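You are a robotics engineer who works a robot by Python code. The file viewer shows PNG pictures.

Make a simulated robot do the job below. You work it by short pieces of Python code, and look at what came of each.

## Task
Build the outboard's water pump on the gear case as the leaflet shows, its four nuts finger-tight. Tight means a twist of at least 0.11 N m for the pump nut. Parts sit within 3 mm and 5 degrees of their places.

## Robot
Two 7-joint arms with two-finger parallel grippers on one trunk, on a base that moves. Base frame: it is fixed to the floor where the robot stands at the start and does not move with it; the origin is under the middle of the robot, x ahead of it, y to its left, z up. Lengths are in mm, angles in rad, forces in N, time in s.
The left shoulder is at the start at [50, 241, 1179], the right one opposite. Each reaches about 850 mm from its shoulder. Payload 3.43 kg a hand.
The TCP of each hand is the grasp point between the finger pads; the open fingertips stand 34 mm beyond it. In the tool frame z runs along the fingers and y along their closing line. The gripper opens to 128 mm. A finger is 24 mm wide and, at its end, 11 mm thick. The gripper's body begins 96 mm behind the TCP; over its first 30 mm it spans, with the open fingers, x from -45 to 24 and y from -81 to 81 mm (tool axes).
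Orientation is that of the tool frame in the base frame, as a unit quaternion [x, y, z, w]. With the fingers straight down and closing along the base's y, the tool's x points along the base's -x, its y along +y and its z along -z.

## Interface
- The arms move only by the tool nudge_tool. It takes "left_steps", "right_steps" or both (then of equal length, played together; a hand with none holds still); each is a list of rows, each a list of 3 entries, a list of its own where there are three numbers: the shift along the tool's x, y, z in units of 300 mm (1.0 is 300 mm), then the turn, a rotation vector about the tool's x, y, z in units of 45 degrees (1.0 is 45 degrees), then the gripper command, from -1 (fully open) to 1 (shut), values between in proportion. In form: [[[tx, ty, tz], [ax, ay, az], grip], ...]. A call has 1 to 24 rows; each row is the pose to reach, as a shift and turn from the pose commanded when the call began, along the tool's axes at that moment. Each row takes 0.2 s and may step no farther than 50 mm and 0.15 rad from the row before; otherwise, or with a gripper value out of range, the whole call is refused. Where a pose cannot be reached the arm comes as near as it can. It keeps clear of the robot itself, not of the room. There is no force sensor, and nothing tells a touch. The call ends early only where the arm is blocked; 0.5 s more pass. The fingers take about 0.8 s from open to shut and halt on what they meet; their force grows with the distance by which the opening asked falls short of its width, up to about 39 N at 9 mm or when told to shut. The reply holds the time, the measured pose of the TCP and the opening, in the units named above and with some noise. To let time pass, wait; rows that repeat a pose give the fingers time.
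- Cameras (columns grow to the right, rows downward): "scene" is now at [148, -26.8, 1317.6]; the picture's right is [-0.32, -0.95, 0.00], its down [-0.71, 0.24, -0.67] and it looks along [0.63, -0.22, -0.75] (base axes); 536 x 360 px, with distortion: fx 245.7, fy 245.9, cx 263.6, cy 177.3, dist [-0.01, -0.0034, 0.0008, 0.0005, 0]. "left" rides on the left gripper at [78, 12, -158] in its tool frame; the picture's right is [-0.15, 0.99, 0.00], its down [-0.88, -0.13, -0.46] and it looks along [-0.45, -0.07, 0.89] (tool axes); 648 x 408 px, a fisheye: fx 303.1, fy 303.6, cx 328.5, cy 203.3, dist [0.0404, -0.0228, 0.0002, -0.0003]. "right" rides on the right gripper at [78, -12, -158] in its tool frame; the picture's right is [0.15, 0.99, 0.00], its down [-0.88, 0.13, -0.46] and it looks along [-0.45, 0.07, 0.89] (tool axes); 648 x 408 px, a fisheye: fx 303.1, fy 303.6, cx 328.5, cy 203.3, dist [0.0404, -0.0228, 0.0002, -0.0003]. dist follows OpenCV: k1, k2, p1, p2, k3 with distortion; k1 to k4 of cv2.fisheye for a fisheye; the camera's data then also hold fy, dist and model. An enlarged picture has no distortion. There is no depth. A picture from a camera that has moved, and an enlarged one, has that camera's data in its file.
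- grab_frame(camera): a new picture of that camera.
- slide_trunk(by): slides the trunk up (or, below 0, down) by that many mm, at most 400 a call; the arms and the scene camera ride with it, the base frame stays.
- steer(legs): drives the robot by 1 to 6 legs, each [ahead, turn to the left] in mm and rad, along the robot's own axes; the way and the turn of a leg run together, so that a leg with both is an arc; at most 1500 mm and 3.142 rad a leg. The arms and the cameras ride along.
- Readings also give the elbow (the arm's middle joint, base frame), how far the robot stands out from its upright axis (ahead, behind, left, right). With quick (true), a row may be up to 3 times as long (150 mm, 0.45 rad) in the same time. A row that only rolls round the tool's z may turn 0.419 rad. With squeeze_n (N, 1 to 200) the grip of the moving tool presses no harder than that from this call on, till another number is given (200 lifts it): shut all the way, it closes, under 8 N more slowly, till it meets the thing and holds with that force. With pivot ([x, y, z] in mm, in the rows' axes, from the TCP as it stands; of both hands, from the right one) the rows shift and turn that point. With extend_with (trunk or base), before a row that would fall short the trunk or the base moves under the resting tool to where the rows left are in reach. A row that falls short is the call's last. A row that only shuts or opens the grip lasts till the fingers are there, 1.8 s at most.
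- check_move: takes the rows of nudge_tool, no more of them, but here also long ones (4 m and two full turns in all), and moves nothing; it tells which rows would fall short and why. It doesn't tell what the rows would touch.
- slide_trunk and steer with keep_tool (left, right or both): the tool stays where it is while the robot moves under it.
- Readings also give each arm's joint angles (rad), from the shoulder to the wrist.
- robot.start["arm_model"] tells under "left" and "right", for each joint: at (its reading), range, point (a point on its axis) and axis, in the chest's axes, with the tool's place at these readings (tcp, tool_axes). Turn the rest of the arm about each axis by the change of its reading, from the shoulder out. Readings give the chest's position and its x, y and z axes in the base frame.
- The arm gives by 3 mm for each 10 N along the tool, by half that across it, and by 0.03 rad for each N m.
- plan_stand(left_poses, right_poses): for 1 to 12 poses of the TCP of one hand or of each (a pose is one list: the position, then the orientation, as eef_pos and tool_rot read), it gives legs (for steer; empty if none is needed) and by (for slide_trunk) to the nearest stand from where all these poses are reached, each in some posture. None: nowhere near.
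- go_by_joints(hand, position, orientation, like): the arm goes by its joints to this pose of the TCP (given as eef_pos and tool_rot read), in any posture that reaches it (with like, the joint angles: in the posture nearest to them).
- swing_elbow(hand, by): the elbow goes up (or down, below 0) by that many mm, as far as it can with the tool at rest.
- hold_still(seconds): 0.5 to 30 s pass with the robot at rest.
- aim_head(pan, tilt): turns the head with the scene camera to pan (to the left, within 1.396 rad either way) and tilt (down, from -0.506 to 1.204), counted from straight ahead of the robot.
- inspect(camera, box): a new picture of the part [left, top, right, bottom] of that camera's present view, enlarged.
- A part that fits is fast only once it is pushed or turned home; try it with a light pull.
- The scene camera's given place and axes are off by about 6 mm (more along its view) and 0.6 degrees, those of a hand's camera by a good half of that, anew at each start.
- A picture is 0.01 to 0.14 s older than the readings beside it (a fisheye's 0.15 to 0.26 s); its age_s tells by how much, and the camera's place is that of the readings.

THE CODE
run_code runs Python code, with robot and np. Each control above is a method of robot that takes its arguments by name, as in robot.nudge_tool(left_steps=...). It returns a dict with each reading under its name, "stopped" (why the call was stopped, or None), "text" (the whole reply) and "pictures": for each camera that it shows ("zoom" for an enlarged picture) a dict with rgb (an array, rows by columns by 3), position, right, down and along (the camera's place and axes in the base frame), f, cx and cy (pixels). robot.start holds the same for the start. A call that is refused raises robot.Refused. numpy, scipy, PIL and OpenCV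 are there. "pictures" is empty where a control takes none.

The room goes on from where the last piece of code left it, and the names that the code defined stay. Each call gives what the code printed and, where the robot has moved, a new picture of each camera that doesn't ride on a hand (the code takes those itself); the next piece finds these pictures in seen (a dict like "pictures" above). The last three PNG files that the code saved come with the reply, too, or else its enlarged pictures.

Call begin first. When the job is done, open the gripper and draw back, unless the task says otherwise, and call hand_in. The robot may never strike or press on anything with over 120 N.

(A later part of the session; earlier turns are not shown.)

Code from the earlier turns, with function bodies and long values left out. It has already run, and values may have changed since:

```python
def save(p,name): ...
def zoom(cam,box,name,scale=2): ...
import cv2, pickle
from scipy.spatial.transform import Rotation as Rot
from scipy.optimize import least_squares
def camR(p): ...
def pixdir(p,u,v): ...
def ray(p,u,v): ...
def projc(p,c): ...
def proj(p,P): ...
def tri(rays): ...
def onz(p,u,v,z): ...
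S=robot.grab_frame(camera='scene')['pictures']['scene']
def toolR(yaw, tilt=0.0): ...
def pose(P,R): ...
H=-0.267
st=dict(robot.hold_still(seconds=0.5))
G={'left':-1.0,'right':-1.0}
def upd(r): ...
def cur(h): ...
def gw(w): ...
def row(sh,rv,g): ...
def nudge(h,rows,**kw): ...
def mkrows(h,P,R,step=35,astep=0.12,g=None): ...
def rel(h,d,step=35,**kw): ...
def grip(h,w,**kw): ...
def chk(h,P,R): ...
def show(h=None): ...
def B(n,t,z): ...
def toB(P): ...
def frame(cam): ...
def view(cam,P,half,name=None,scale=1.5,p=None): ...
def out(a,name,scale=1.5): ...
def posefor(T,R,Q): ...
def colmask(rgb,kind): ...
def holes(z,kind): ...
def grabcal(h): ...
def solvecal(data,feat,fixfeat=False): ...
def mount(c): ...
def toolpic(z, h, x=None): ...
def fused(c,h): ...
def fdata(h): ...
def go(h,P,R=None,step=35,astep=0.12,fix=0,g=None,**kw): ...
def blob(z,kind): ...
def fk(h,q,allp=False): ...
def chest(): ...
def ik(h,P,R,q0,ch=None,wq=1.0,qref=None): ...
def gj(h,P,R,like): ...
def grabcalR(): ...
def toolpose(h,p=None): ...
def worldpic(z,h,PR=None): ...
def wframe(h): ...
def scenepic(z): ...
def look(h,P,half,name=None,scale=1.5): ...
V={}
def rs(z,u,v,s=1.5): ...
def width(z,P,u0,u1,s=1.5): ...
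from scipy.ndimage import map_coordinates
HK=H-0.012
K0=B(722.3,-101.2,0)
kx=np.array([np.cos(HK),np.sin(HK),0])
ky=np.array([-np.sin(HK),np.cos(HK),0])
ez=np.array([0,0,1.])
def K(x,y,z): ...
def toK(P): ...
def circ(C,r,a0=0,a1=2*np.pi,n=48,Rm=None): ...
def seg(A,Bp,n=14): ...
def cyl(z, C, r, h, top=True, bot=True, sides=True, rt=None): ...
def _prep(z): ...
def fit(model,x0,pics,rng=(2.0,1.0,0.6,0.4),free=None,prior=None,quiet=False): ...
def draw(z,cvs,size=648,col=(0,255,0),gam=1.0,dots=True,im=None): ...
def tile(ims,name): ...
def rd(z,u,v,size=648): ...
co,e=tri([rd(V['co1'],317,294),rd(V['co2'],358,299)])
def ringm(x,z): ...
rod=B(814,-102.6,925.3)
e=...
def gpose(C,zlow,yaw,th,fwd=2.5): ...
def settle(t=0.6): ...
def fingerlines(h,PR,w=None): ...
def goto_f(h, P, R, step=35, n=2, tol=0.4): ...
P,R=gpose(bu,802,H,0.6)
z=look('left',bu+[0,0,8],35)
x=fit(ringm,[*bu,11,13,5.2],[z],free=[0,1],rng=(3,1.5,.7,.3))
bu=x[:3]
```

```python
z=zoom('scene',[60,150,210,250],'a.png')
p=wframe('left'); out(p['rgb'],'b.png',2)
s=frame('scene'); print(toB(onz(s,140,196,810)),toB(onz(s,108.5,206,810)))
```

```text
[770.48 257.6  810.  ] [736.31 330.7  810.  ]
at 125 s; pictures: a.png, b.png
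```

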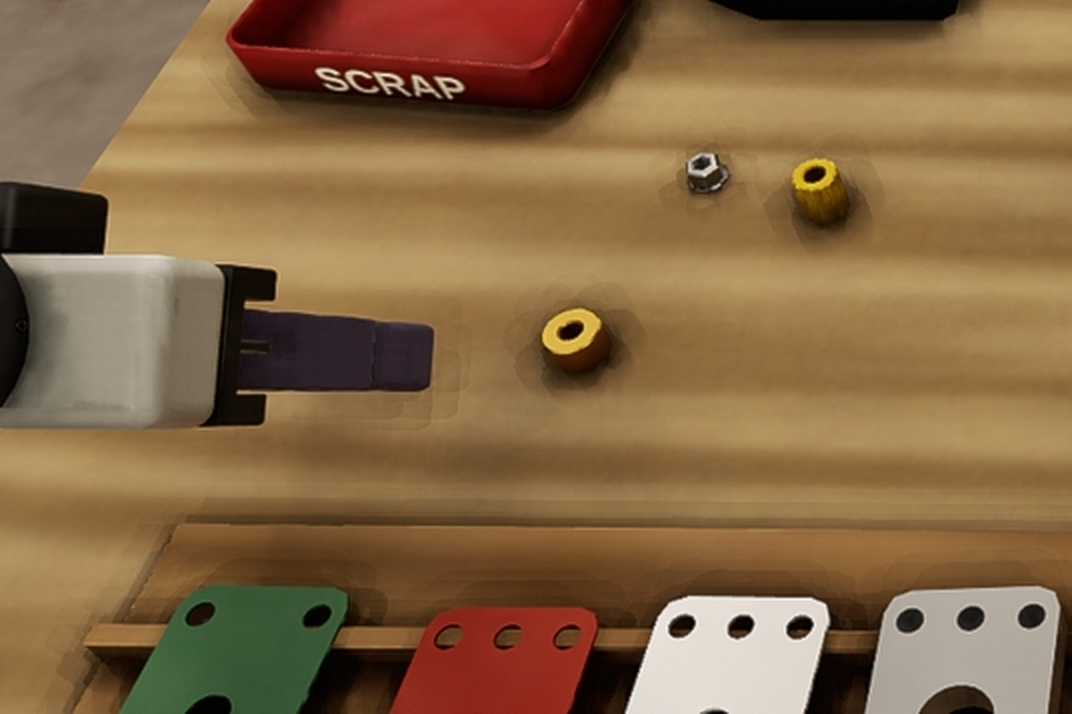

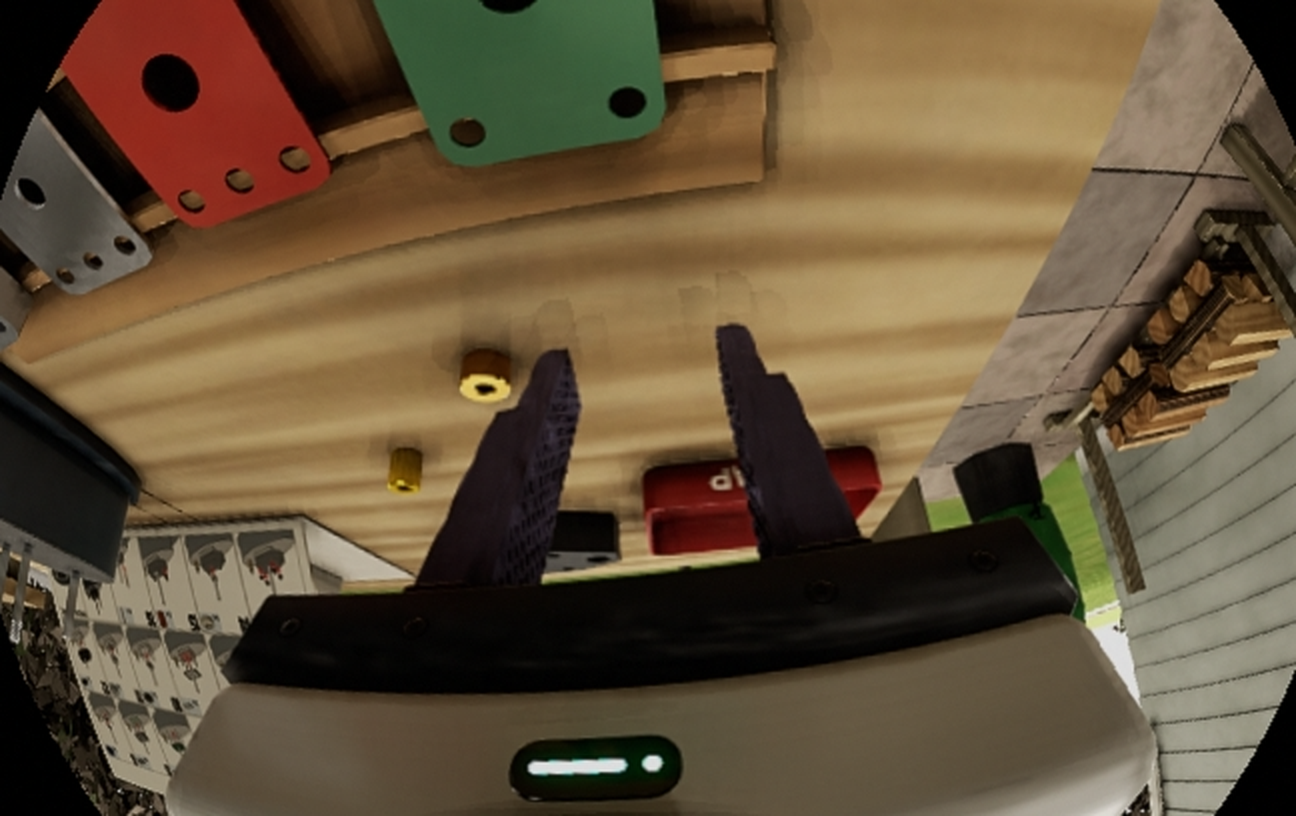

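```python
bu=onz(p,242.5,194,813); print(toB(bu))
P,R=gpose(bu,802,H,0.6)
rel('left',[0,0,25]); go('left',P+[0,0,47],R,step=25); print(goto_f('left',P+[0,0,22],R,n=1,step=15)); settle()
z=look('left',bu+[0,0,8],35); x=fit(ringm,[*bu,11,13,5.2],[z],free=[0,1],rng=(3,1.5,.7,.3)); print(toB(x[:3])); bu=x[:3]
out(draw(z,ringm(x,z)+fingerlines('left',z['tool'])),'a.png',1); show('left')
```

```text
[765.18 252.34 813.  ]
(array([ 1.02, -0.05, -1.1 ]), array([-0.  ,  0.07, -0.1 ]))
  fit median res 0.07, used 0.85
[767.06 253.22 813.  ]
left [794.7, 45.6, 857.7] [0.129, 0.947, -0.04, 0.292] w 50.5 j [0.967, 1.124, -1.339, 1.831, 0.761, -0.911, 0.918] elb [484.9, 308.7, 1127.2]
base [186.0, -145.4, -0.251] chest [185.7, -143.4, 1212.2] t 128.5
at 128 s; pictures: scene, a.png
```

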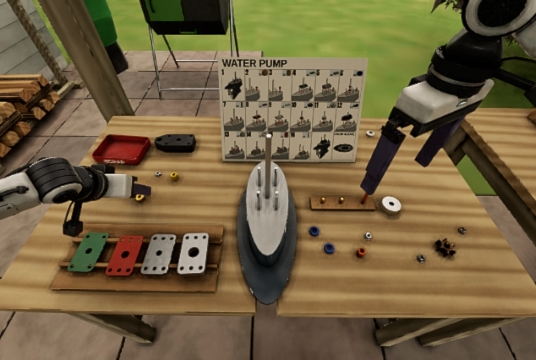

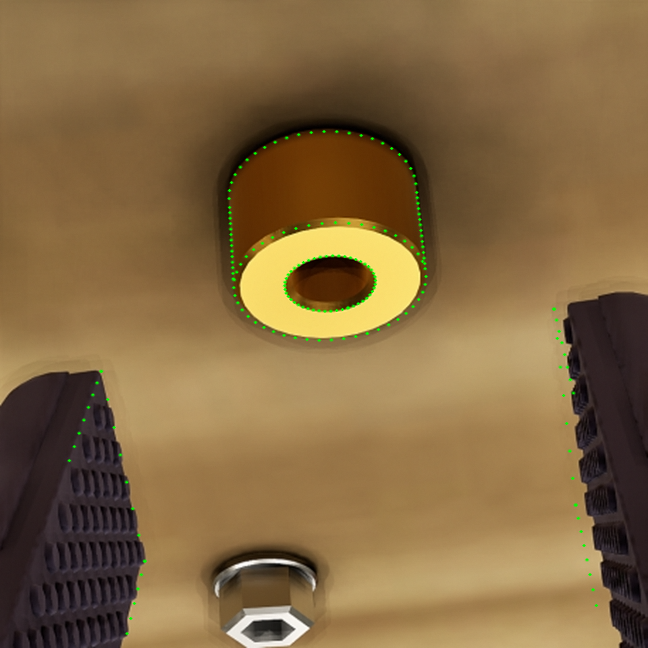

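```python
YB={'left':0.5,'right':0.0}
P,R=gpose(bu,802.5,H,0.6); P=P-R.apply([0,YB['left'],0])
print(goto_f('left',P,R,step=10)); 
print(grip('left',0,squeeze_n=25)); settle()
z0=look('left',bu,35); x=fit(ringm,[*bu,11,13,5.2],[z0],free=[0,1],rng=(1.5,.7,.3)); print(toB(x[:3]))
def intool(PR,C): return PR[1].inv().apply(np.array(C)-PR[0])
def outtool(PR,c): return PR[0]+PR[1].apply(c)
held=intool(z0['tool'],x[:3]); print(held)
rel('left',[0,0,40],step=15); settle()
z=look('left',outtool(toolpose('left'),held),35); x=np.r_[outtool(z['tool'],held),11,13,5.2]
tile([draw(z0,fingerlines('left',z0['tool'])),draw(z,ringm(x,z))],'a.png'); show('left')
```

```text
(array([-0.73,  1.24,  1.12]), array([ 0.  , -0.02, -0.04]))
20.6
  fit median res 0.08, used 0.82
[766.97 254.3  813.  ]
[ 3.95  0.58 28.23]
left [793.9, 45.3, 876.2] [0.129, 0.947, -0.039, 0.292] w 20.9 j [0.986, 1.141, -1.309, 1.862, 0.799, -0.951, 0.894] elb [482.2, 309.2, 1135.6]
base [186.0, -145.4, -0.251] chest [185.7, -143.4, 1212.2] t 133.8
at 134 s; pictures: scene, a.png
```

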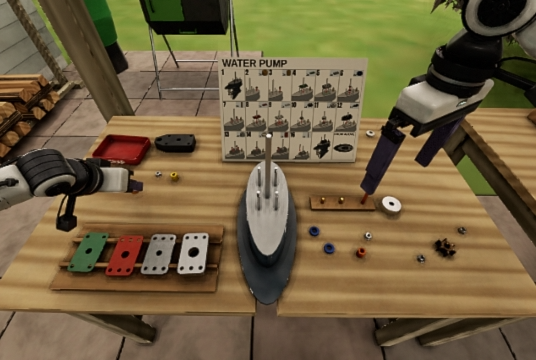

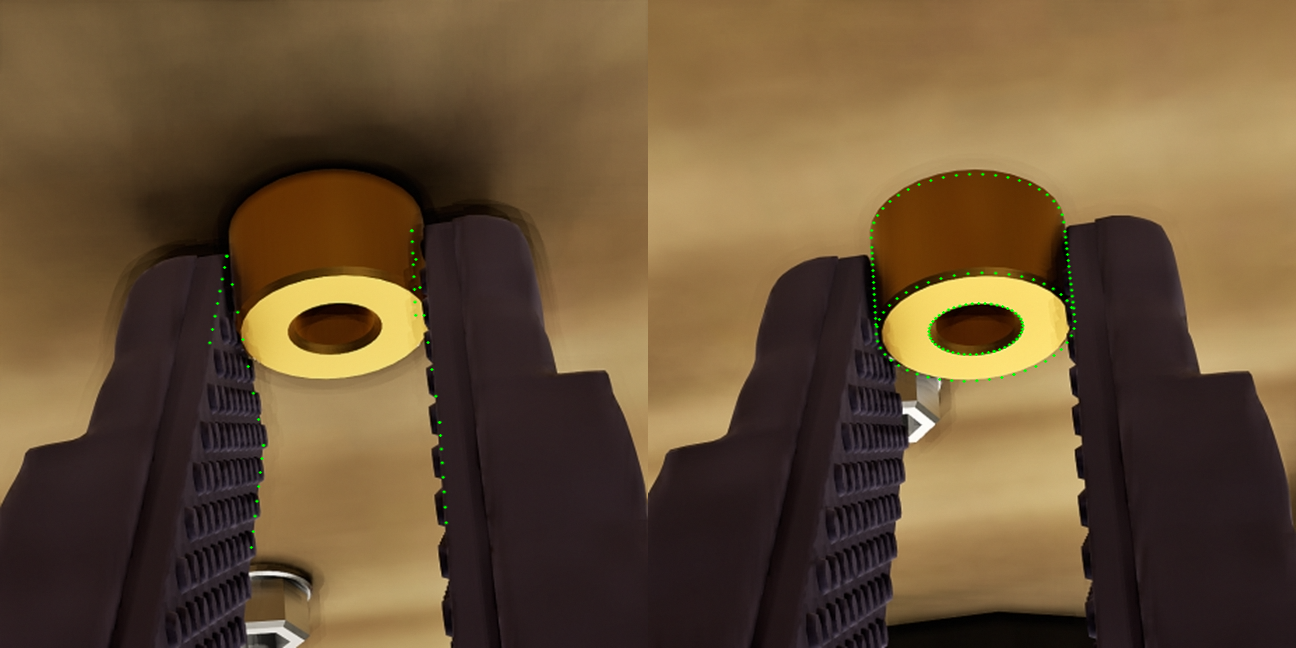

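```python
def handboxes(h,w):
    sy=1 if h=='left' else -1; b={}
    for s in(-1,1):
        b['tip%+d'%s]=([-12,min(s*w/2,s*(w/2+11)),8],[12,max(s*w/2,s*(w/2+11)),34])
        b['fin%+d'%s]=([-14,min(s*w/2,s*(w/2+20)),-96],[14,max(s*w/2,s*(w/2+20)),8])
    b['body']=([-45,-81,-126],[24,81,-96]); b['upper']=([-50,-81,-165],[45,81,-126]); b['wrist']=([-50,-50,-290],[50,50,-165])
    b['cam']=([40,sy*14-30,-200],[115,sy*14+30,-135]); return b
def posts():
    o={'shaft':(K(0,0,875),K(0,0,1065.5),6),'rod':(K(92,0,875),K(92,0,925),4)}
    for sx in(-1,1):
        for sy in(-1,1): o['stud%+d%+d'%(sx,sy)]=(K(36*sx,20*sy,875),K(36*sx,20*sy,940),4)
    return o
def clear(h,P,R,w,n=4,skip=()):
    res=[]
    for pn,(A,Bb,r) in posts().items():
        if pn in skip: continue
        q=R.inv().apply(np.linspace(A,Bb,80)-P)
        for bn,(lo,hi) in handboxes(h,w).items():
            d=np.linalg.norm(np.maximum(0,np.maximum(np.array(lo)-q,q-np.array(hi))),axis=1).min()-r
            res.append((round(float(d),1),pn,bn))
    return sorted(res)[:n]
Rp=toolR(HK-1.72,0.6)
def placeat(C,R,held): return np.array(C)-R.apply(held)
for zt in(955,920,889): print(zt,clear('left',placeat(K(92,0,zt),Rp,held),Rp,30,skip=['rod']))
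P=placeat(K(92,0,952),Rp,held)
go('left',B(760,200,1000),toolR(H-0.5,0.6)); go('left',B(790,60,1000),Rp); go('left',P+[0,0,15],Rp,step=25); print(goto_f('left',P,Rp,step=10,n=1))
Ro=toolR(H+1.57,0.6); print(chk('right',B(790,-260,1000),Ro))
go('right',B(740,-290,1030),Ro); go('right',B(790,-260,1000),Ro); settle(); show()
zl=look('left',K(92,0,935),35); zr=look('right',K(92,0,935),35)
def rodm(x,z): return cyl(z,np.array(x[:3])-ez*1.0,3.9,22,top=False,bot=False)+[circ(x[:3],2.9)]
xb=np.r_[outtool(zl['tool'],held),11,13.5,5.2]
tile([draw(z,ringm(xb,z)+rodm(K(92,0,925),z)) for z in(zl,zr)],'a.png')
```

```text
955 [(29.3, 'stud+1+1', 'tip-1'), (30.2, 'stud+1-1', 'tip-1'), (31.6, 'stud+1+1', 'fin-1'), (42.6, 'shaft', 'body')]
920 [(18.8, 'stud+1+1', 'fin-1'), (24.3, 'stud+1-1', 'tip-1'), (26.7, 'stud+1-1', 'fin-1'), (27.8, 'stud+1+1', 'tip-1')]
889 [(18.8, 'stud+1+1', 'fin-1'), (24.3, 'stud+1-1', 'tip-1'), (25.9, 'stud+1-1', 'fin-1'), (27.8, 'stud+1+1', 'tip-1')]
(array([-0.72, -1.63, -0.18]), array([ 0.15,  0.18, -0.19]))
every row is in reach
left [762.9, -301.9, 977.2] [0.804, 0.516, -0.249, 0.157] w 20.6 j [1.382, 0.119, -1.218, 0.702, 1.761, -1.428, -1.232] elb [593.3, 16.7, 1159.5]
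right [691.5, -457.0, 999.7] [-0.578, 0.762, 0.177, 0.232] w 127.8 j [1.326, 0.7, -1.19, 1.225, 1.841, -1.428, -1.08] elb [359.9, -629.9, 1159.9]
base [186.0, -145.4, -0.251] chest [185.7, -142.4, 1211.5] t 145.1
at 145 s; pictures: scene, a.png
```

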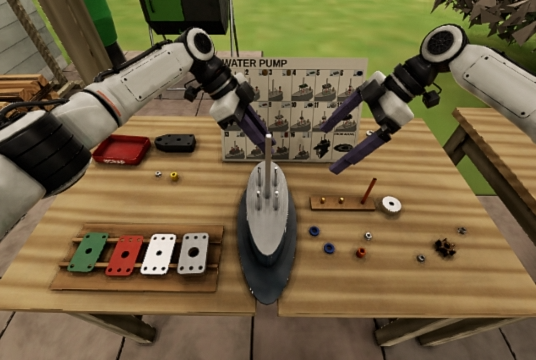

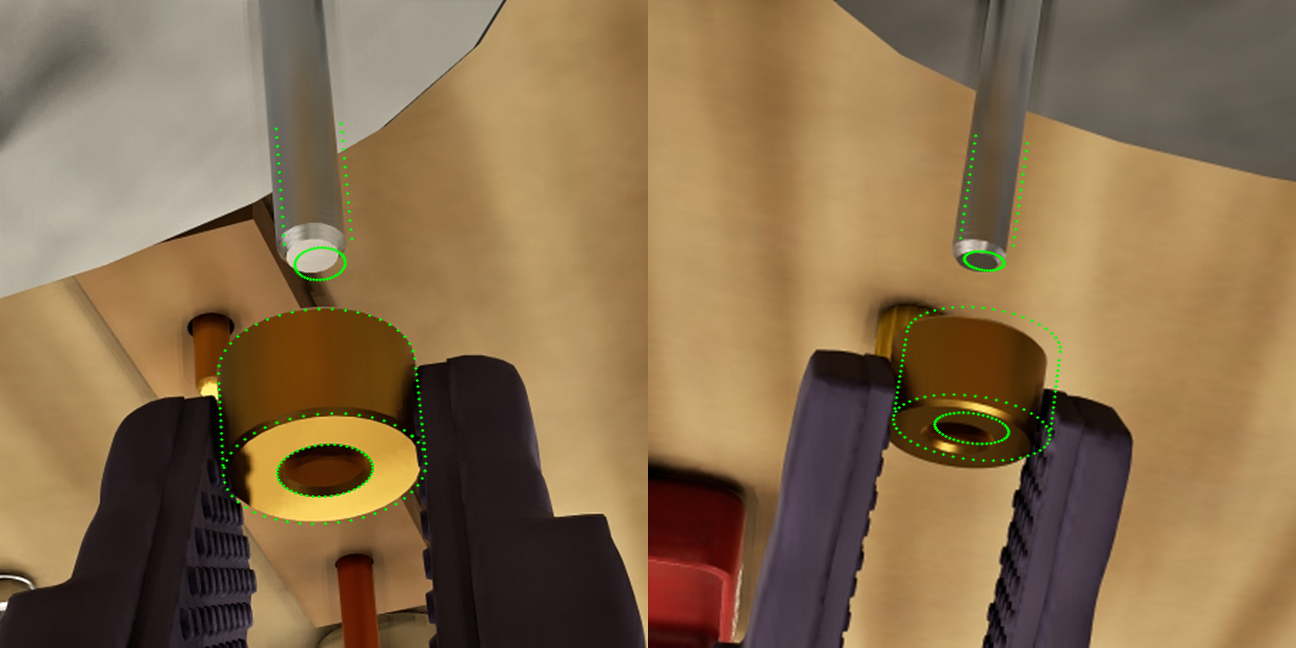

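```python
A,e1=tri([rd(zl,312,256),rd(zr,332,261)]); Bp,e2=tri([rd(zl,325.5,470),rd(zr,314,434)]); print(toK(A),e1,toK(Bp),e2,'part-target',toK(Bp)-toK(A))
def relK(h,d,step=10,**kw): return rel(h,d[0]*kx+d[1]*ky+d[2]*ez,step=step,**kw)
d=toK(A)-toK(Bp); relK('left',[d[0],d[1],-4]); settle()
zl=look('left',K(92,0,935),35); zr=look('right',K(92,0,935),35)
xb=np.r_[Bp+d[0]*kx+d[1]*ky-4*ez,11,13.5,5.2]
tile([draw(z,ringm(xb,z)+rodm(A,z)) for z in(zl,zr)],'a.png')
```

```text
[ 92.03   1.2  924.64] [0.55, 0.55] [ 91.18   0.1  952.83] [0.4, 0.4] part-target [-0.85 -1.1  28.19]
at 146 s; pictures: scene, a.png
```

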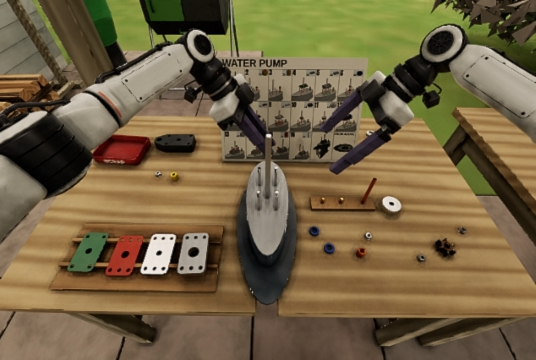

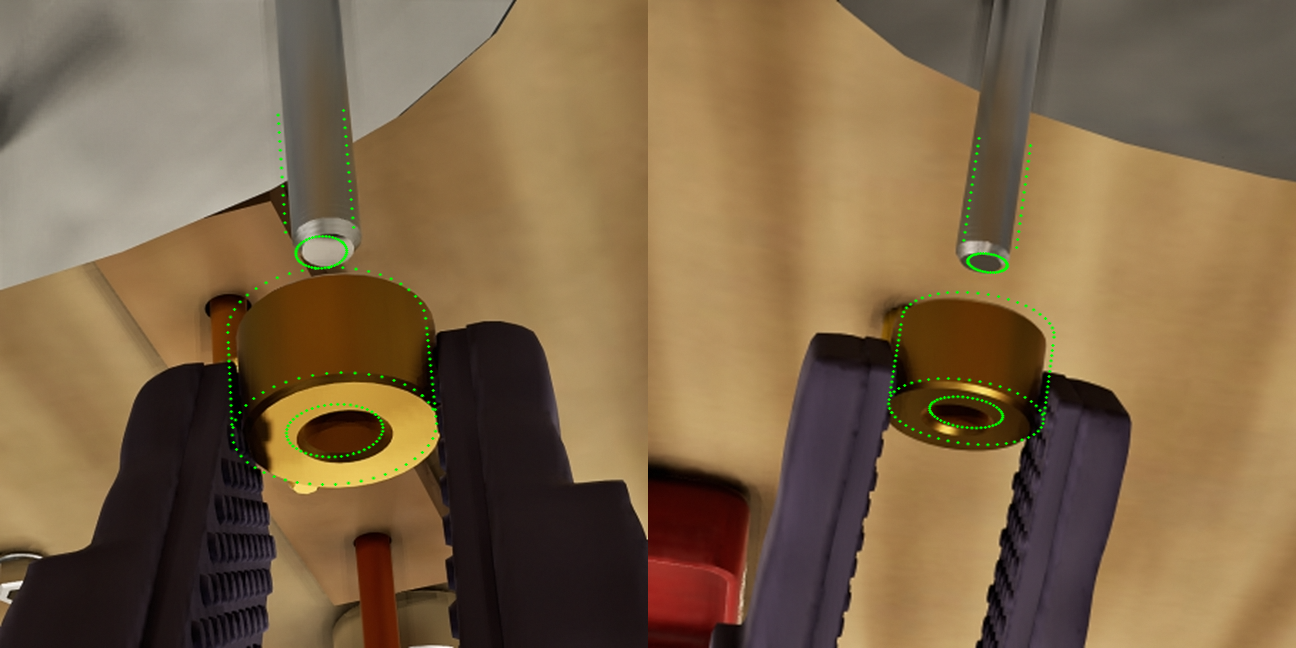

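```python
A,e1=tri([rd(zl,324.5,251),rd(zr,335,262)]); Bp,e2=tri([rd(zl,344.5,436),rd(zr,312,417)]); d=toK(A)-toK(Bp); print(e1,e2,'part-target',-d)
p0=toolpose('left')[0]
relK('left',[d[0],d[1],-5]); relK('left',[0,0,-12],step=3); settle(); print(toK(toolpose('left')[0])-toK(p0))
zl=look('left',K(92,0,925),35); zr=look('right',K(92,0,925),35)
tile([draw(z,[]) for z in(zl,zr)],'a.png')
```

```text
[0.08, 0.08] [0.18, 0.18] part-target [ 0.35 -0.15 25.07]
[ -0.24   1.58 -16.6 ]
at 149 s; pictures: scene, a.png
```

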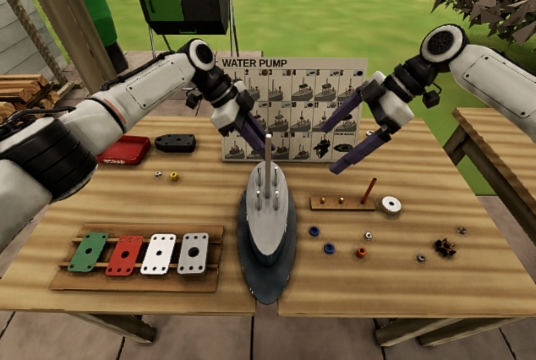

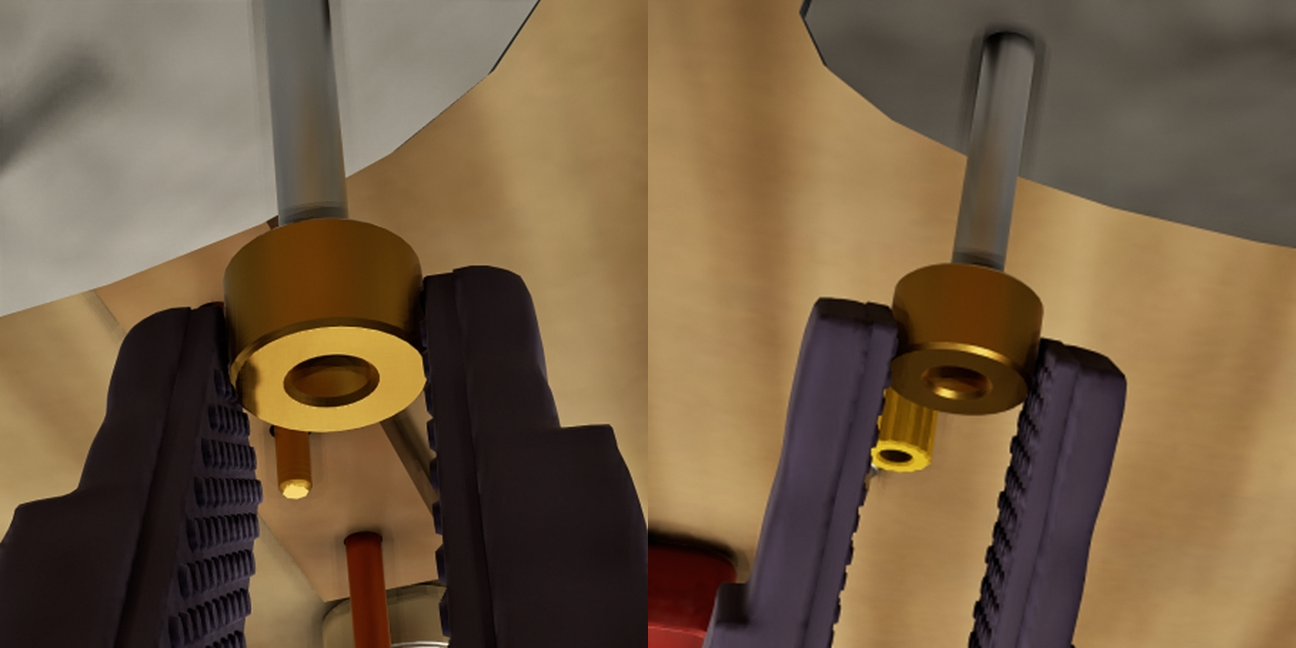

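```python
p0=toolpose('left')[0]
relK('left',[0,0,-40],step=8); print(toK(toolpose('left')[0])-toK(p0), toK(outtool(toolpose('left'),held)))
relK('left',[0,0,-4.5],step=2); settle(); print(toK(toolpose('left')[0])-toK(p0), toK(outtool(toolpose('left'),held)))
zr=look('right',K(92,0,895),35)
print(grip('left',34)); relK('left',[0,8,70],step=15); settle()
zr2=look('right',K(92,0,895),35)
tile([draw(z,[]) for z in(zr,zr2)],'a.png')
```

```text
[ -0.21  -1.59 -38.02] [ 92.27  -0.5  894.26]
[ -0.2   -1.91 -45.03] [ 92.27  -0.79 887.24]
33.6
at 154 s; pictures: scene, a.png
```

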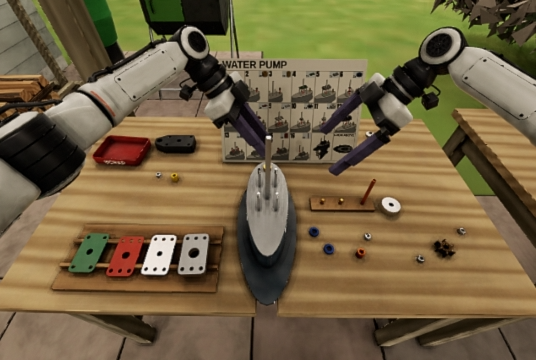

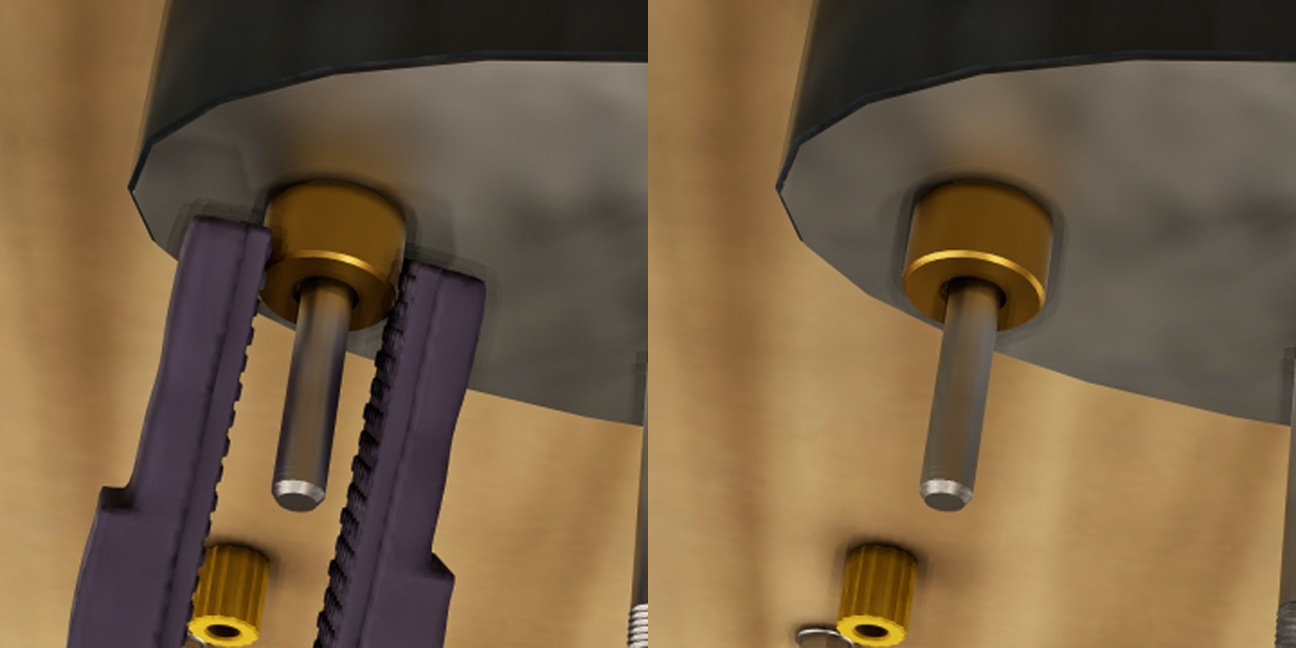

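```python
x=fit(lambda x,z: cyl(z,x[:3],11,x[3],top=False)+[circ(np.array(x[:3])-0.8*ez,11)],[*K(92,0,888.5),13.5],[zr2],free=[0,1,3],rng=(1.5,.7,.3)); print(toK(x[:3]),x[3])
go('left',B(790,80,1010),Rp); go('left',B(800,170,950),toolR(H,0.6))
co=B(842.3,173.3,821.5); P,R=gpose(co,806,H,0.6); grip('left',44)
print(goto_f('left',P+[0,0,28],R,n=1,step=20)); settle()
def coupm(x,z): return cyl(z,x[:3],9.3,22)+[circ(x[:3],5.2)]
z=look('left',co,35); x=fit(coupm,[*co],[z],free=[0,1],rng=(3,1.5,.7,.3)); print(toB(x[:3])); co=x[:3]
out(draw(z,coupm(x,z)+fingerlines('left',z['tool'])),'a.png',1); show('left')
```

```text
fit median res 0.04, used 0.94
[ 93.22   1.15 888.5 ] 14.174305793086612
(array([-2.84,  1.79, -0.01]), array([ 0.08,  0.17, -0.17]))
  fit median res 0.06, used 0.86
[842.44 173.56 821.5 ]
left [843.8, -49.7, 868.7] [0.129, 0.947, -0.039, 0.291] w 43.6 j [1.072, 0.799, -1.34, 1.583, 0.763, -1.03, 0.909] elb [542.9, 226.4, 1109.6]
base [186.0, -145.4, -0.251] chest [185.6, -142.9, 1215.1] t 162.2
at 162 s; pictures: scene, a.png
```

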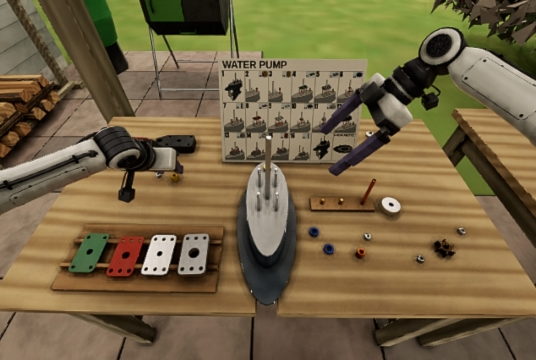

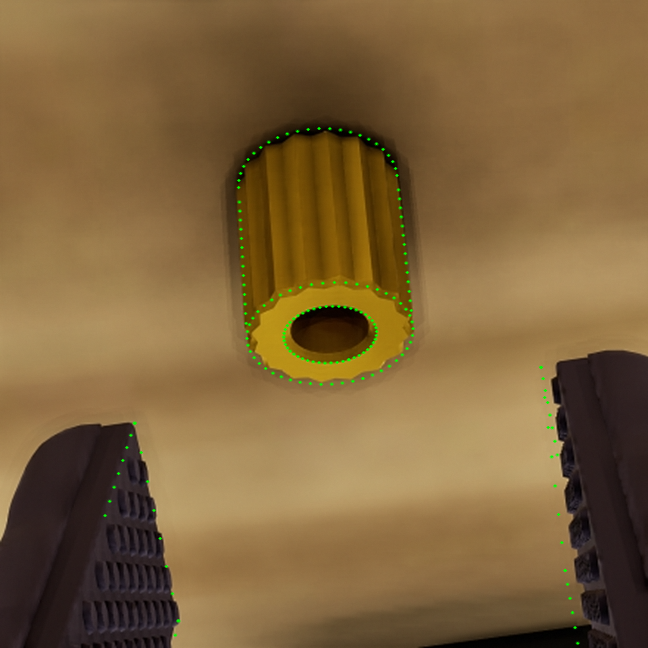

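```python
P,R=gpose(co,806,H,0.6); P=P-R.apply([0,YB['left'],0])
print(goto_f('left',P,R,step=10,n=1)); print(grip('left',0,squeeze_n=25)); settle()
z0=look('left',co,35); x=fit(coupm,[*co],[z0],free=[0,1],rng=(1.5,.7,.3)); held=intool(z0['tool'],x[:3]); print(held)
rel('left',[0,0,40],step=15)
P=placeat(K(92,0,960),Rp,held)
go('left',B(790,150,1000),toolR(H-0.6,0.6)); go('left',B(790,60,1010),Rp); go('left',P+[0,0,15],Rp,step=25); print(goto_f('left',P,Rp,step=10,n=1)); settle()
zl=look('left',K(92,0,940),35); zr=look('right',K(92,0,940),35)
def two(m1,x1,m2,x2,pics,name='a.png',r1=(2,1,.5,.3),r2=(2,1,.5,.3)):
    a=fit(m1,x1,pics,rng=r1); b=fit(m2,x2,pics,rng=r2); d=toK(b[:3])-toK(a[:3]); print('part',toK(a[:3]),'target',toK(b[:3]),'move',d)
    tile([draw(z,m1(a,z)+m2(b,z)) for z in pics],name); return a,b,d
def rodm(x,z): return cyl(z,np.array(x[:3])-ez*1.1,3.85,22,top=False,bot=False)+[circ(x[:3],2.75)]
a,b,d=two(coupm,outtool(zl['tool'],held),rodm,K(92,0.3,925),[zl,zr])
```

```text
(array([ 1.01, -1.16, -0.28]), array([ 0.  , -0.17,  0.4 ]))
18.1
  fit median res 0.06, used 0.82
[ 2.61  0.66 22.46]
(array([-1.67, -1.35,  0.52]), array([-0.  , -0.22, -0.27]))
  fit median res 0.10, used 0.70
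  fit median res 0.07, used 0.82
part [ 90.42   0.32 961.5 ] target [ 92.24   2.54 925.06] move [  1.82   2.22 -36.43]
at 174 s; pictures: scene, a.png
```

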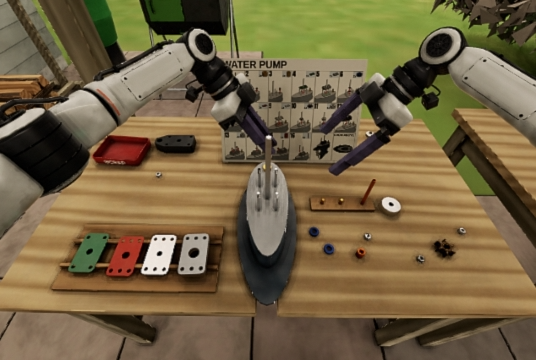

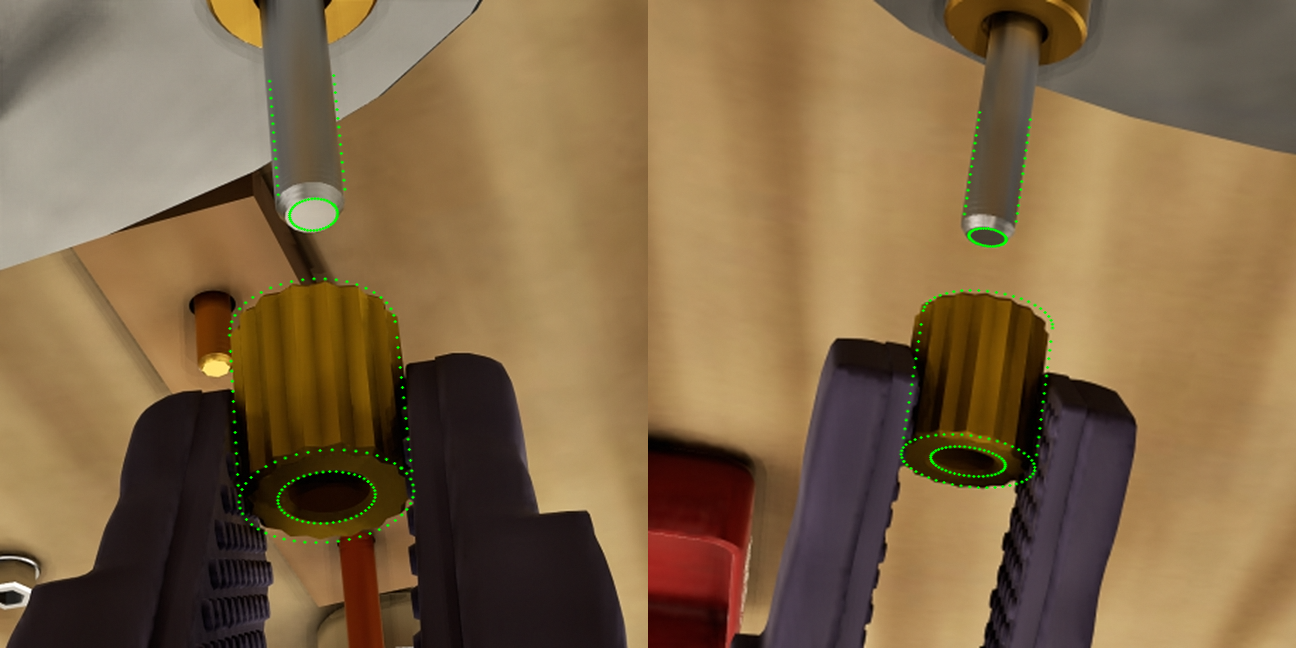

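```python
relK('left',[d[0],d[1],-4]); settle()
zl=look('left',K(92,0,940),35); zr=look('right',K(92,0,940),35)
a,b,d=two(coupm,a+d[0]*kx+d[1]*ky-4*ez,rodm,b,[zl,zr])
```

```text
fit median res 0.07, used 0.68
  fit median res 0.07, used 0.75
part [ 92.22   1.97 957.48] target [ 92.48   1.72 925.3 ] move [  0.27  -0.25 -32.18]
at 175 s; pictures: scene, a.png
```

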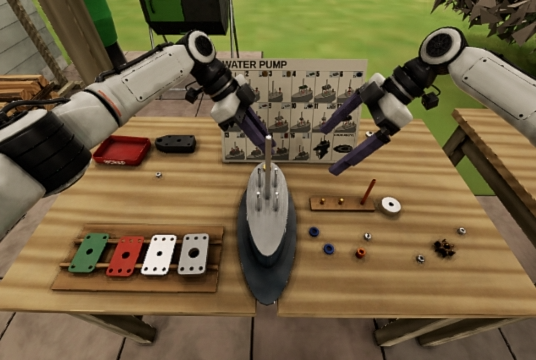

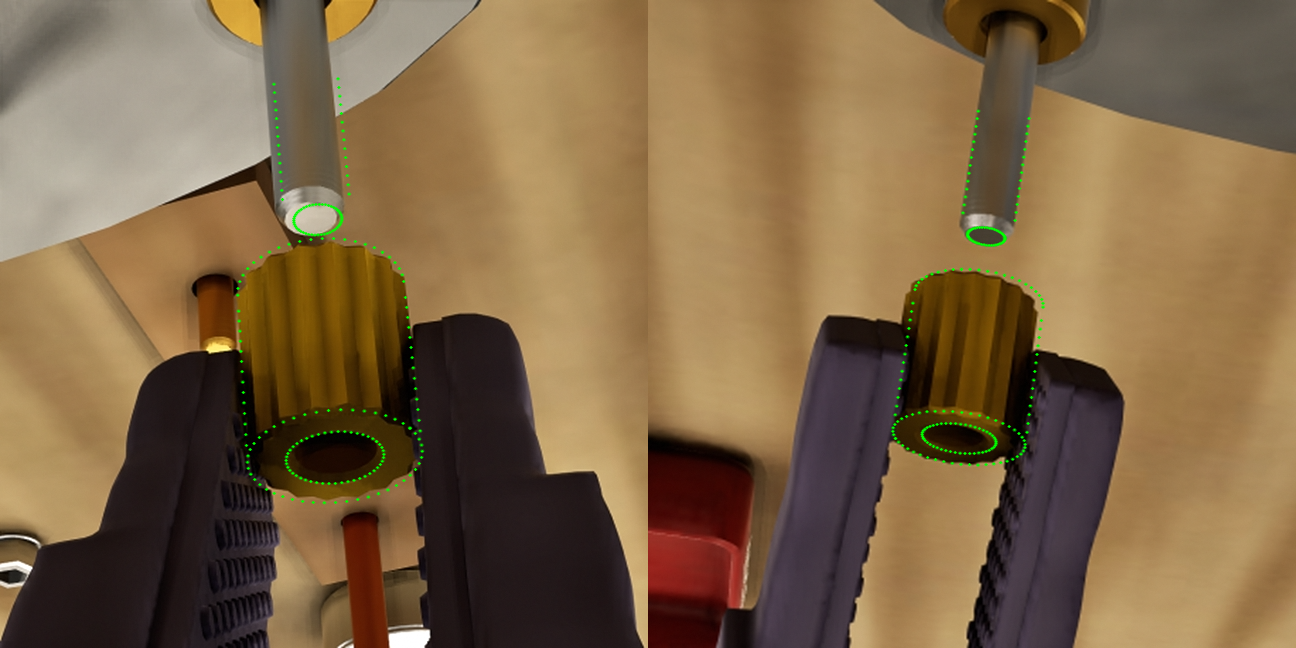

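```python
p0=toolpose('left')[0]
relK('left',[0,d[1],-6]); relK('left',[0,0,-12],step=3); print(toK(toolpose('left')[0])-toK(p0))
relK('left',[0,0,-25],step=6); relK('left',[0,0,-4],step=2); settle(); print(toK(toolpose('left')[0])-toK(p0))
zl=look('left',K(92,0,905),35); zr=look('right',K(92,0,905),35)
tile([draw(z,[]) for z in(zl,zr)],'a.png')
```

```text
[  0.35   0.14 -18.21]
[ -0.41  -0.16 -46.1 ]
at 179 s; pictures: scene, a.png
```

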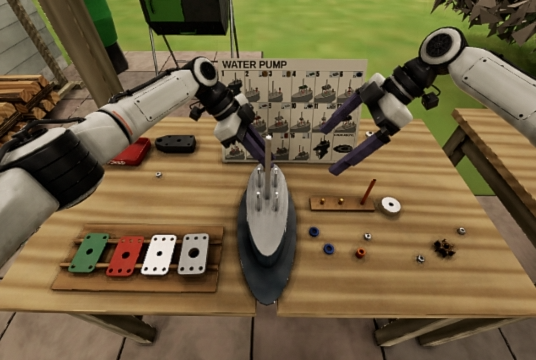

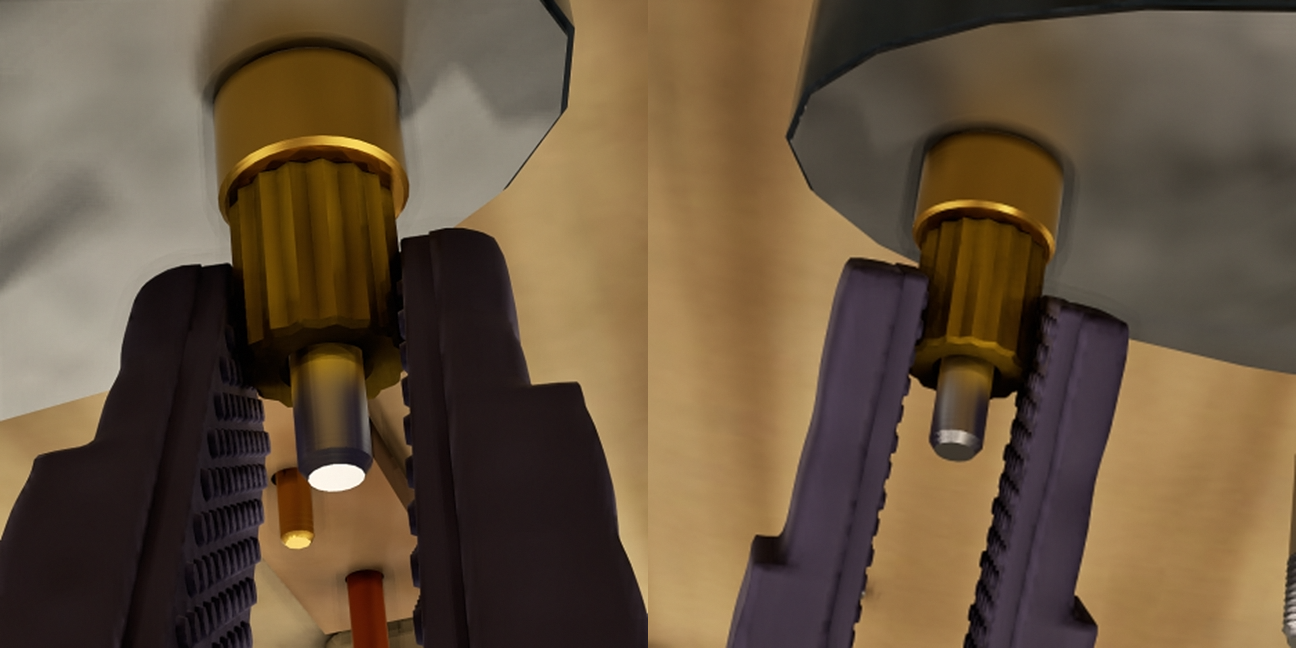

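```python
relK('left',[0,0,-2],step=1); print(grip('left',32)); relK('left',[0,8,60],step=15); settle()
zr=look('right',K(92,0,905),35)
go('left',B(770,100,1010),Rp)
Rg=toolR(H-np.pi/2-0.0155,0.6)
gr=B(604.4,314.3,819.5); P,R=gpose(gr,814.5,H-np.pi/2-0.0155,0.6,fwd=2)
print(chk('left',P,R))
go('left',P+[0,0,70],R,g=gw(110)); print(goto_f('left',P+[0,0,30],R,n=1,step=20)); settle()
def platem(dims,mid):
    def m(x,z):
        L,Wd,r0,r1=x[6:10] if len(x)>6 else dims
        Rm=(Rot.from_euler('z',HK)*Rot.from_rotvec(np.array(x[3:6])/50)).as_matrix(); C=np.array(x[:3]); T=lambda a:C+np.array(a,float)@Rm.T
        cv=[circ(C,r0,Rm=Rm,n=36)]
        for sx in(-1,1):
            for sy in((-1,0,1) if mid else(-1,1)): cv.append(circ(T([36*sx,20*sy,0]),r1,Rm=Rm,n=24))
            cv.append(seg(T([-36,sx*Wd/2,0]),T([36,sx*Wd/2,0]),20)); cv.append(seg(T([sx*L/2,-20,0]),T([sx*L/2,20,0]),14))
        return cv
    return m
z=look('left',gr,60); gm=platem(None,False)
x=fit(gm,[*gr,0,0,0,90,58,7.7,4.9],[z],free=[0,1,5,6,7,8,9],rng=(2.5,1.5,.7,.3)); print(toB(x[:3]),x[3:])
tile([draw(zr,[]),draw(z,gm(x,z)+fingerlines('left',z['tool']))],'a.png'); show('left')
```

```text
31.4
every row is in reach
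(array([-1.27, -0.91, -0.79]), array([-0.11, -0.17,  0.11]))
  fit median res 0.05, used 1.00
[604.44 313.77 819.5 ] [ 0.    0.   -0.05 94.32 58.58  7.44  4.56]
left [667.6, 153.6, 878.5] [0.764, 0.574, -0.235, 0.179] w 109.8 j [0.819, 1.384, -1.138, 1.47, 2.098, -1.279, -1.721] elb [430.4, 351.8, 1169.5]
base [186.0, -145.4, -0.251] chest [185.4, -142.9, 1215.3] t 188.3
at 188 s; pictures: scene, a.png
```

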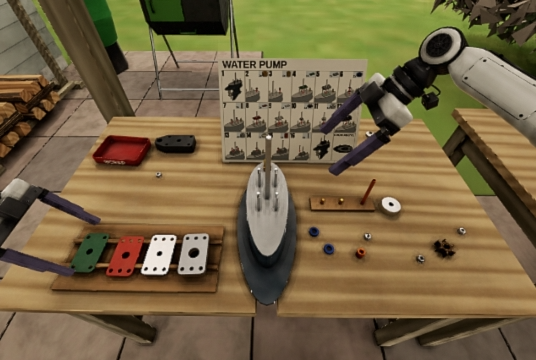

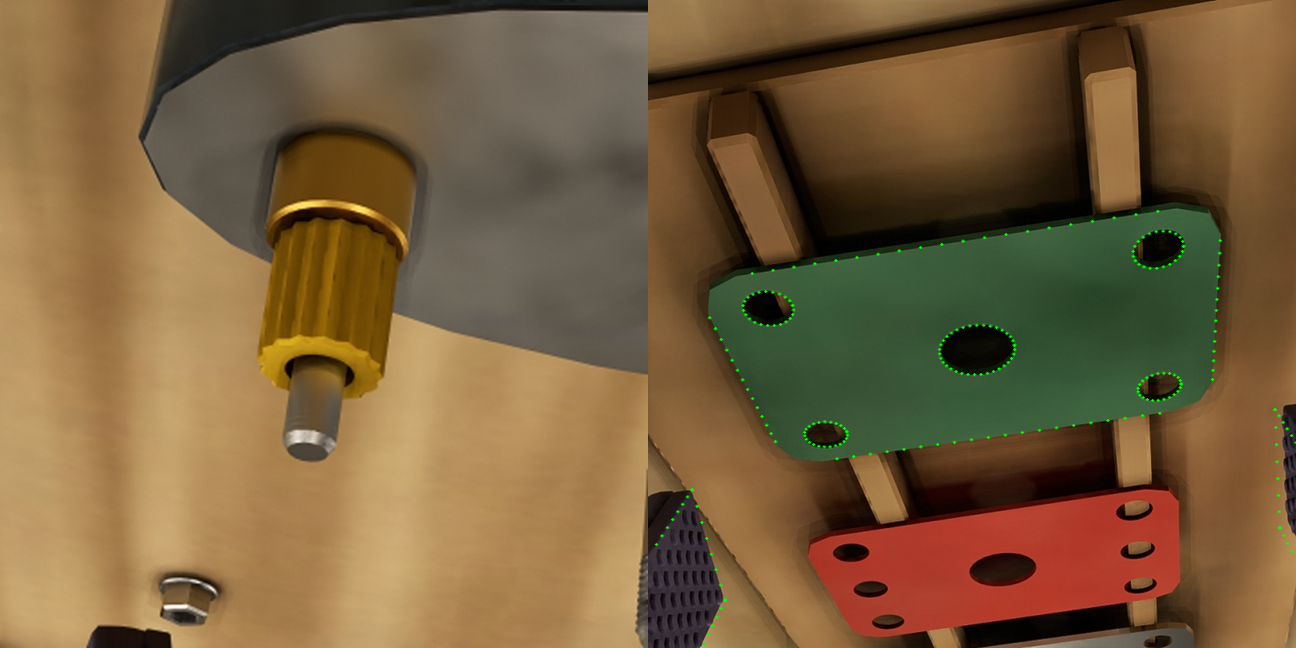

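```python
gr=x[:3].copy(); yawg=HK+x[5]/50
P,R=gpose(gr,814.5,yawg-np.pi/2,0.6,fwd=2); P=P-R.apply([0,YB['left'],0])
print(goto_f('left',P,R,step=10,n=2,tol=0.8)); print(grip('left',0,squeeze_n=18)); settle()
gm=platem((94.3,58.5,7.45,4.6),False)
z0=look('left',gr,60); x0=fit(gm,[*gr,0,0,0],[z0],free=[0,1,3,4,5],rng=(1.5,.7,.3)); print(toB(x0[:3]),x0[3:])
def x2tool(PR,x): return intool(PR,x[:3]), PR[1].inv()*Rot.from_euler('z',HK)*Rot.from_rotvec(np.array(x[3:6])/50)
def tool2x(PR,hp): return np.r_[outtool(PR,hp[0]),50*(Rot.from_euler('z',-HK)*PR[1]*hp[1]).as_rotvec()]
hp=x2tool(z0['tool'],x0); print(hp[0])
rel('left',[0,0,10],step=4); rel('left',[0,0,40],step=15); settle()
xx=tool2x(toolpose('left'),hp); z=look('left',xx[:3],60); x1=fit(gm,xx,[z],rng=(1.5,.7,.3)); print(x1-xx,x1[3:])
tile([draw(z0,gm(x0,z0)),draw(z,gm(x1,z))],'a.png'); show('left')
```

```text
(array([-0.66, -1.61,  0.8 ]), array([ 0.14,  0.35, -0.08]))
93.2
  fit median res 0.05, used 0.99
[604.2  313.37 819.5 ] [-0.25  0.24 -0.41]
[ 9.02  0.66 31.09]
  fit median res 0.05, used 0.99
[ 0.21  0.69  0.45  0.14 -0.18  0.19] [-0.13  0.02 -0.23]
left [669.1, 154.7, 899.0] [0.763, 0.575, -0.238, 0.175] w 92.9 j [0.887, 1.4, -1.161, 1.482, 2.103, -1.325, -1.689] elb [430.4, 355.1, 1175.3]
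base [186.0, -145.4, -0.251] chest [185.4, -142.9, 1215.8] t 194.4
at 194 s; pictures: scene, a.png
```

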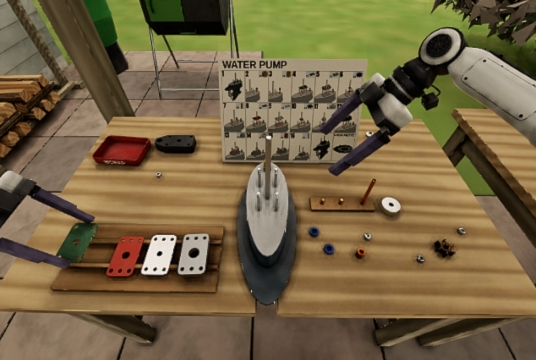

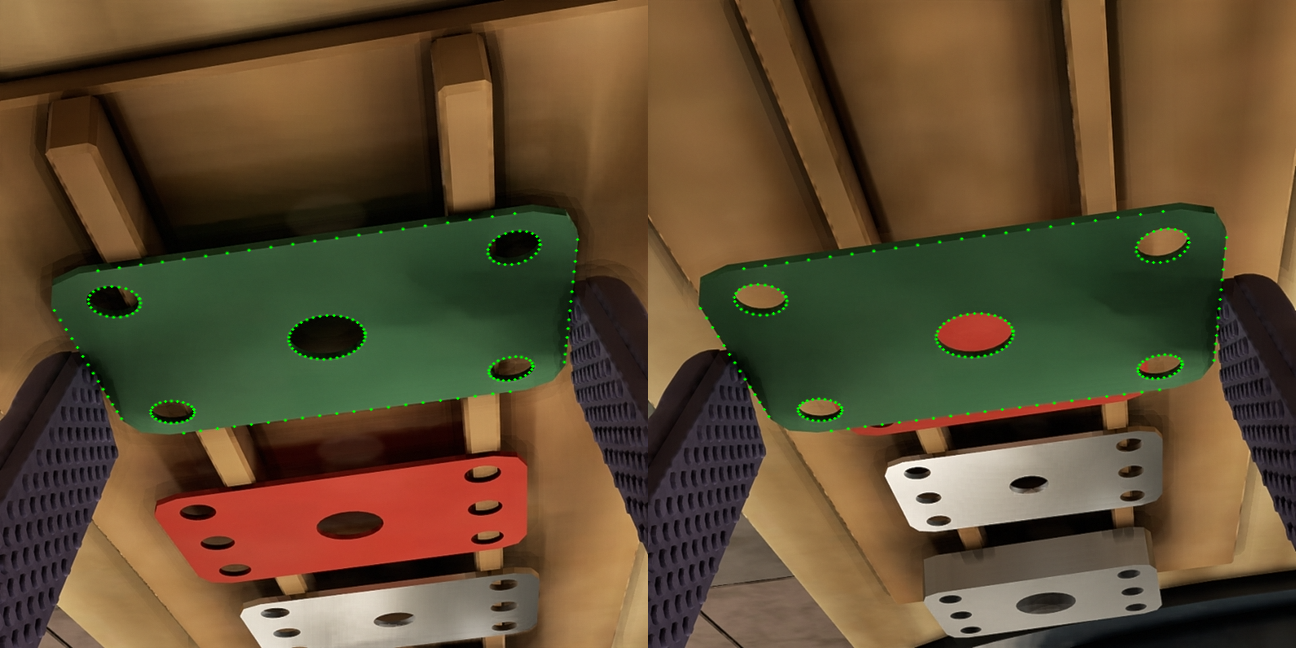

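```python
hp=x2tool(z['tool'],x1)
def partpose(hp,C,yaw=0):
    R=Rot.from_euler('z',HK+yaw)*hp[1].inv(); return np.array(C)-R.apply(hp[0]),R
for zt in(1090,1000,940,880):
    P,R=partpose(hp,K(0,0,zt)); print(zt,clear('left',P,R,93),ik('left',P,R,np.array([1.4,0.5,-1.1,1.4,1.8,-1.5,-0.9])))
go('right',B(722,-270,1120),Ro)
P,R=partpose(hp,K(0,0,1090))
go('left',B(640,250,1000),R); go('left',B(700,80,1135),R); go('left',P+[0,0,10],R,step=25); print(goto_f('left',P,R,step=10,n=1)); settle(); show()
def shaftm(x,z): return cyl(z,np.array(x[:3])-ez*2,5.95,28,top=False,bot=False)+[circ(x[:3],4.2)]
zl=look('left',K(0,0,1078),60); zr=look('right',K(0,0,1078),60)
a,b,d=two(gm,tool2x(zl['tool'],hp),shaftm,K(0,0,1065.5),[zl,zr]); print(a[3:])
```

```text
1090 [(43.9, 'shaft', 'tip+1'), (45.3, 'shaft', 'tip-1'), (57.1, 'shaft', 'fin+1'), (58.3, 'shaft', 'fin-1')] (array([ 1.49,  0.4 , -1.13,  1.44,  1.76, -1.47, -0.55]), 0.00043678866573553145)
1000 [(39.8, 'shaft', 'tip+1'), (40.0, 'shaft', 'fin+1'), (40.9, 'shaft', 'fin-1'), (41.0, 'shaft', 'tip-1')] (array([ 1.32,  0.43, -1.18,  1.5 ,  1.66, -1.34, -0.6 ]), 0.003854749280265587)
940 [(8.4, 'stud+1-1', 'tip+1'), (9.5, 'stud-1-1', 'tip-1'), (12.9, 'stud+1+1', 'tip+1'), (14.0, 'stud-1+1', 'tip-1')] (array([ 1.22,  0.44, -1.22,  1.48,  1.6 , -1.25, -0.66]), 0.004303943367804047)
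880 [(5.9, 'stud+1+1', 'fin+1'), (5.9, 'stud+1-1', 'tip+1'), (6.9, 'stud-1+1', 'fin-1'), (7.1, 'stud-1-1', 'tip-1')] (array([ 1.13,  0.43, -1.25,  1.43,  1.55, -1.17, -0.74]), 0.00446627698264765)
go err right [-0.18 -5.68 -0.6 ] 0.007
(array([-0.44, -0.16, -0.64]), array([-0.16,  0.41, -0.  ]))
left [672.7, -279.2, 1118.3] [0.761, 0.577, -0.24, 0.174] w 92.9 j [1.506, 0.403, -1.141, 1.435, 1.785, -1.457, -0.548] elb [605.2, 105.5, 1200.6]
right [626.1, -454.6, 1119.4] [-0.577, 0.761, 0.178, 0.237] w 127.8 j [1.447, 0.869, -1.061, 1.517, 1.937, -1.595, -0.84] elb [321.0, -660.2, 1197.8]
base [186.0, -145.4, -0.251] chest [184.9, -142.5, 1212.1] t 201.9
  fit median res 0.05, used 0.72
  fit median res 0.06, used 0.82
part [  -0.31    0.02 1089.45] target [   0.31    0.23 1063.61] move [  0.63   0.21 -25.85]
[-0.2   0.31  0.01]
at 202 s; pictures: scene, a.png
```

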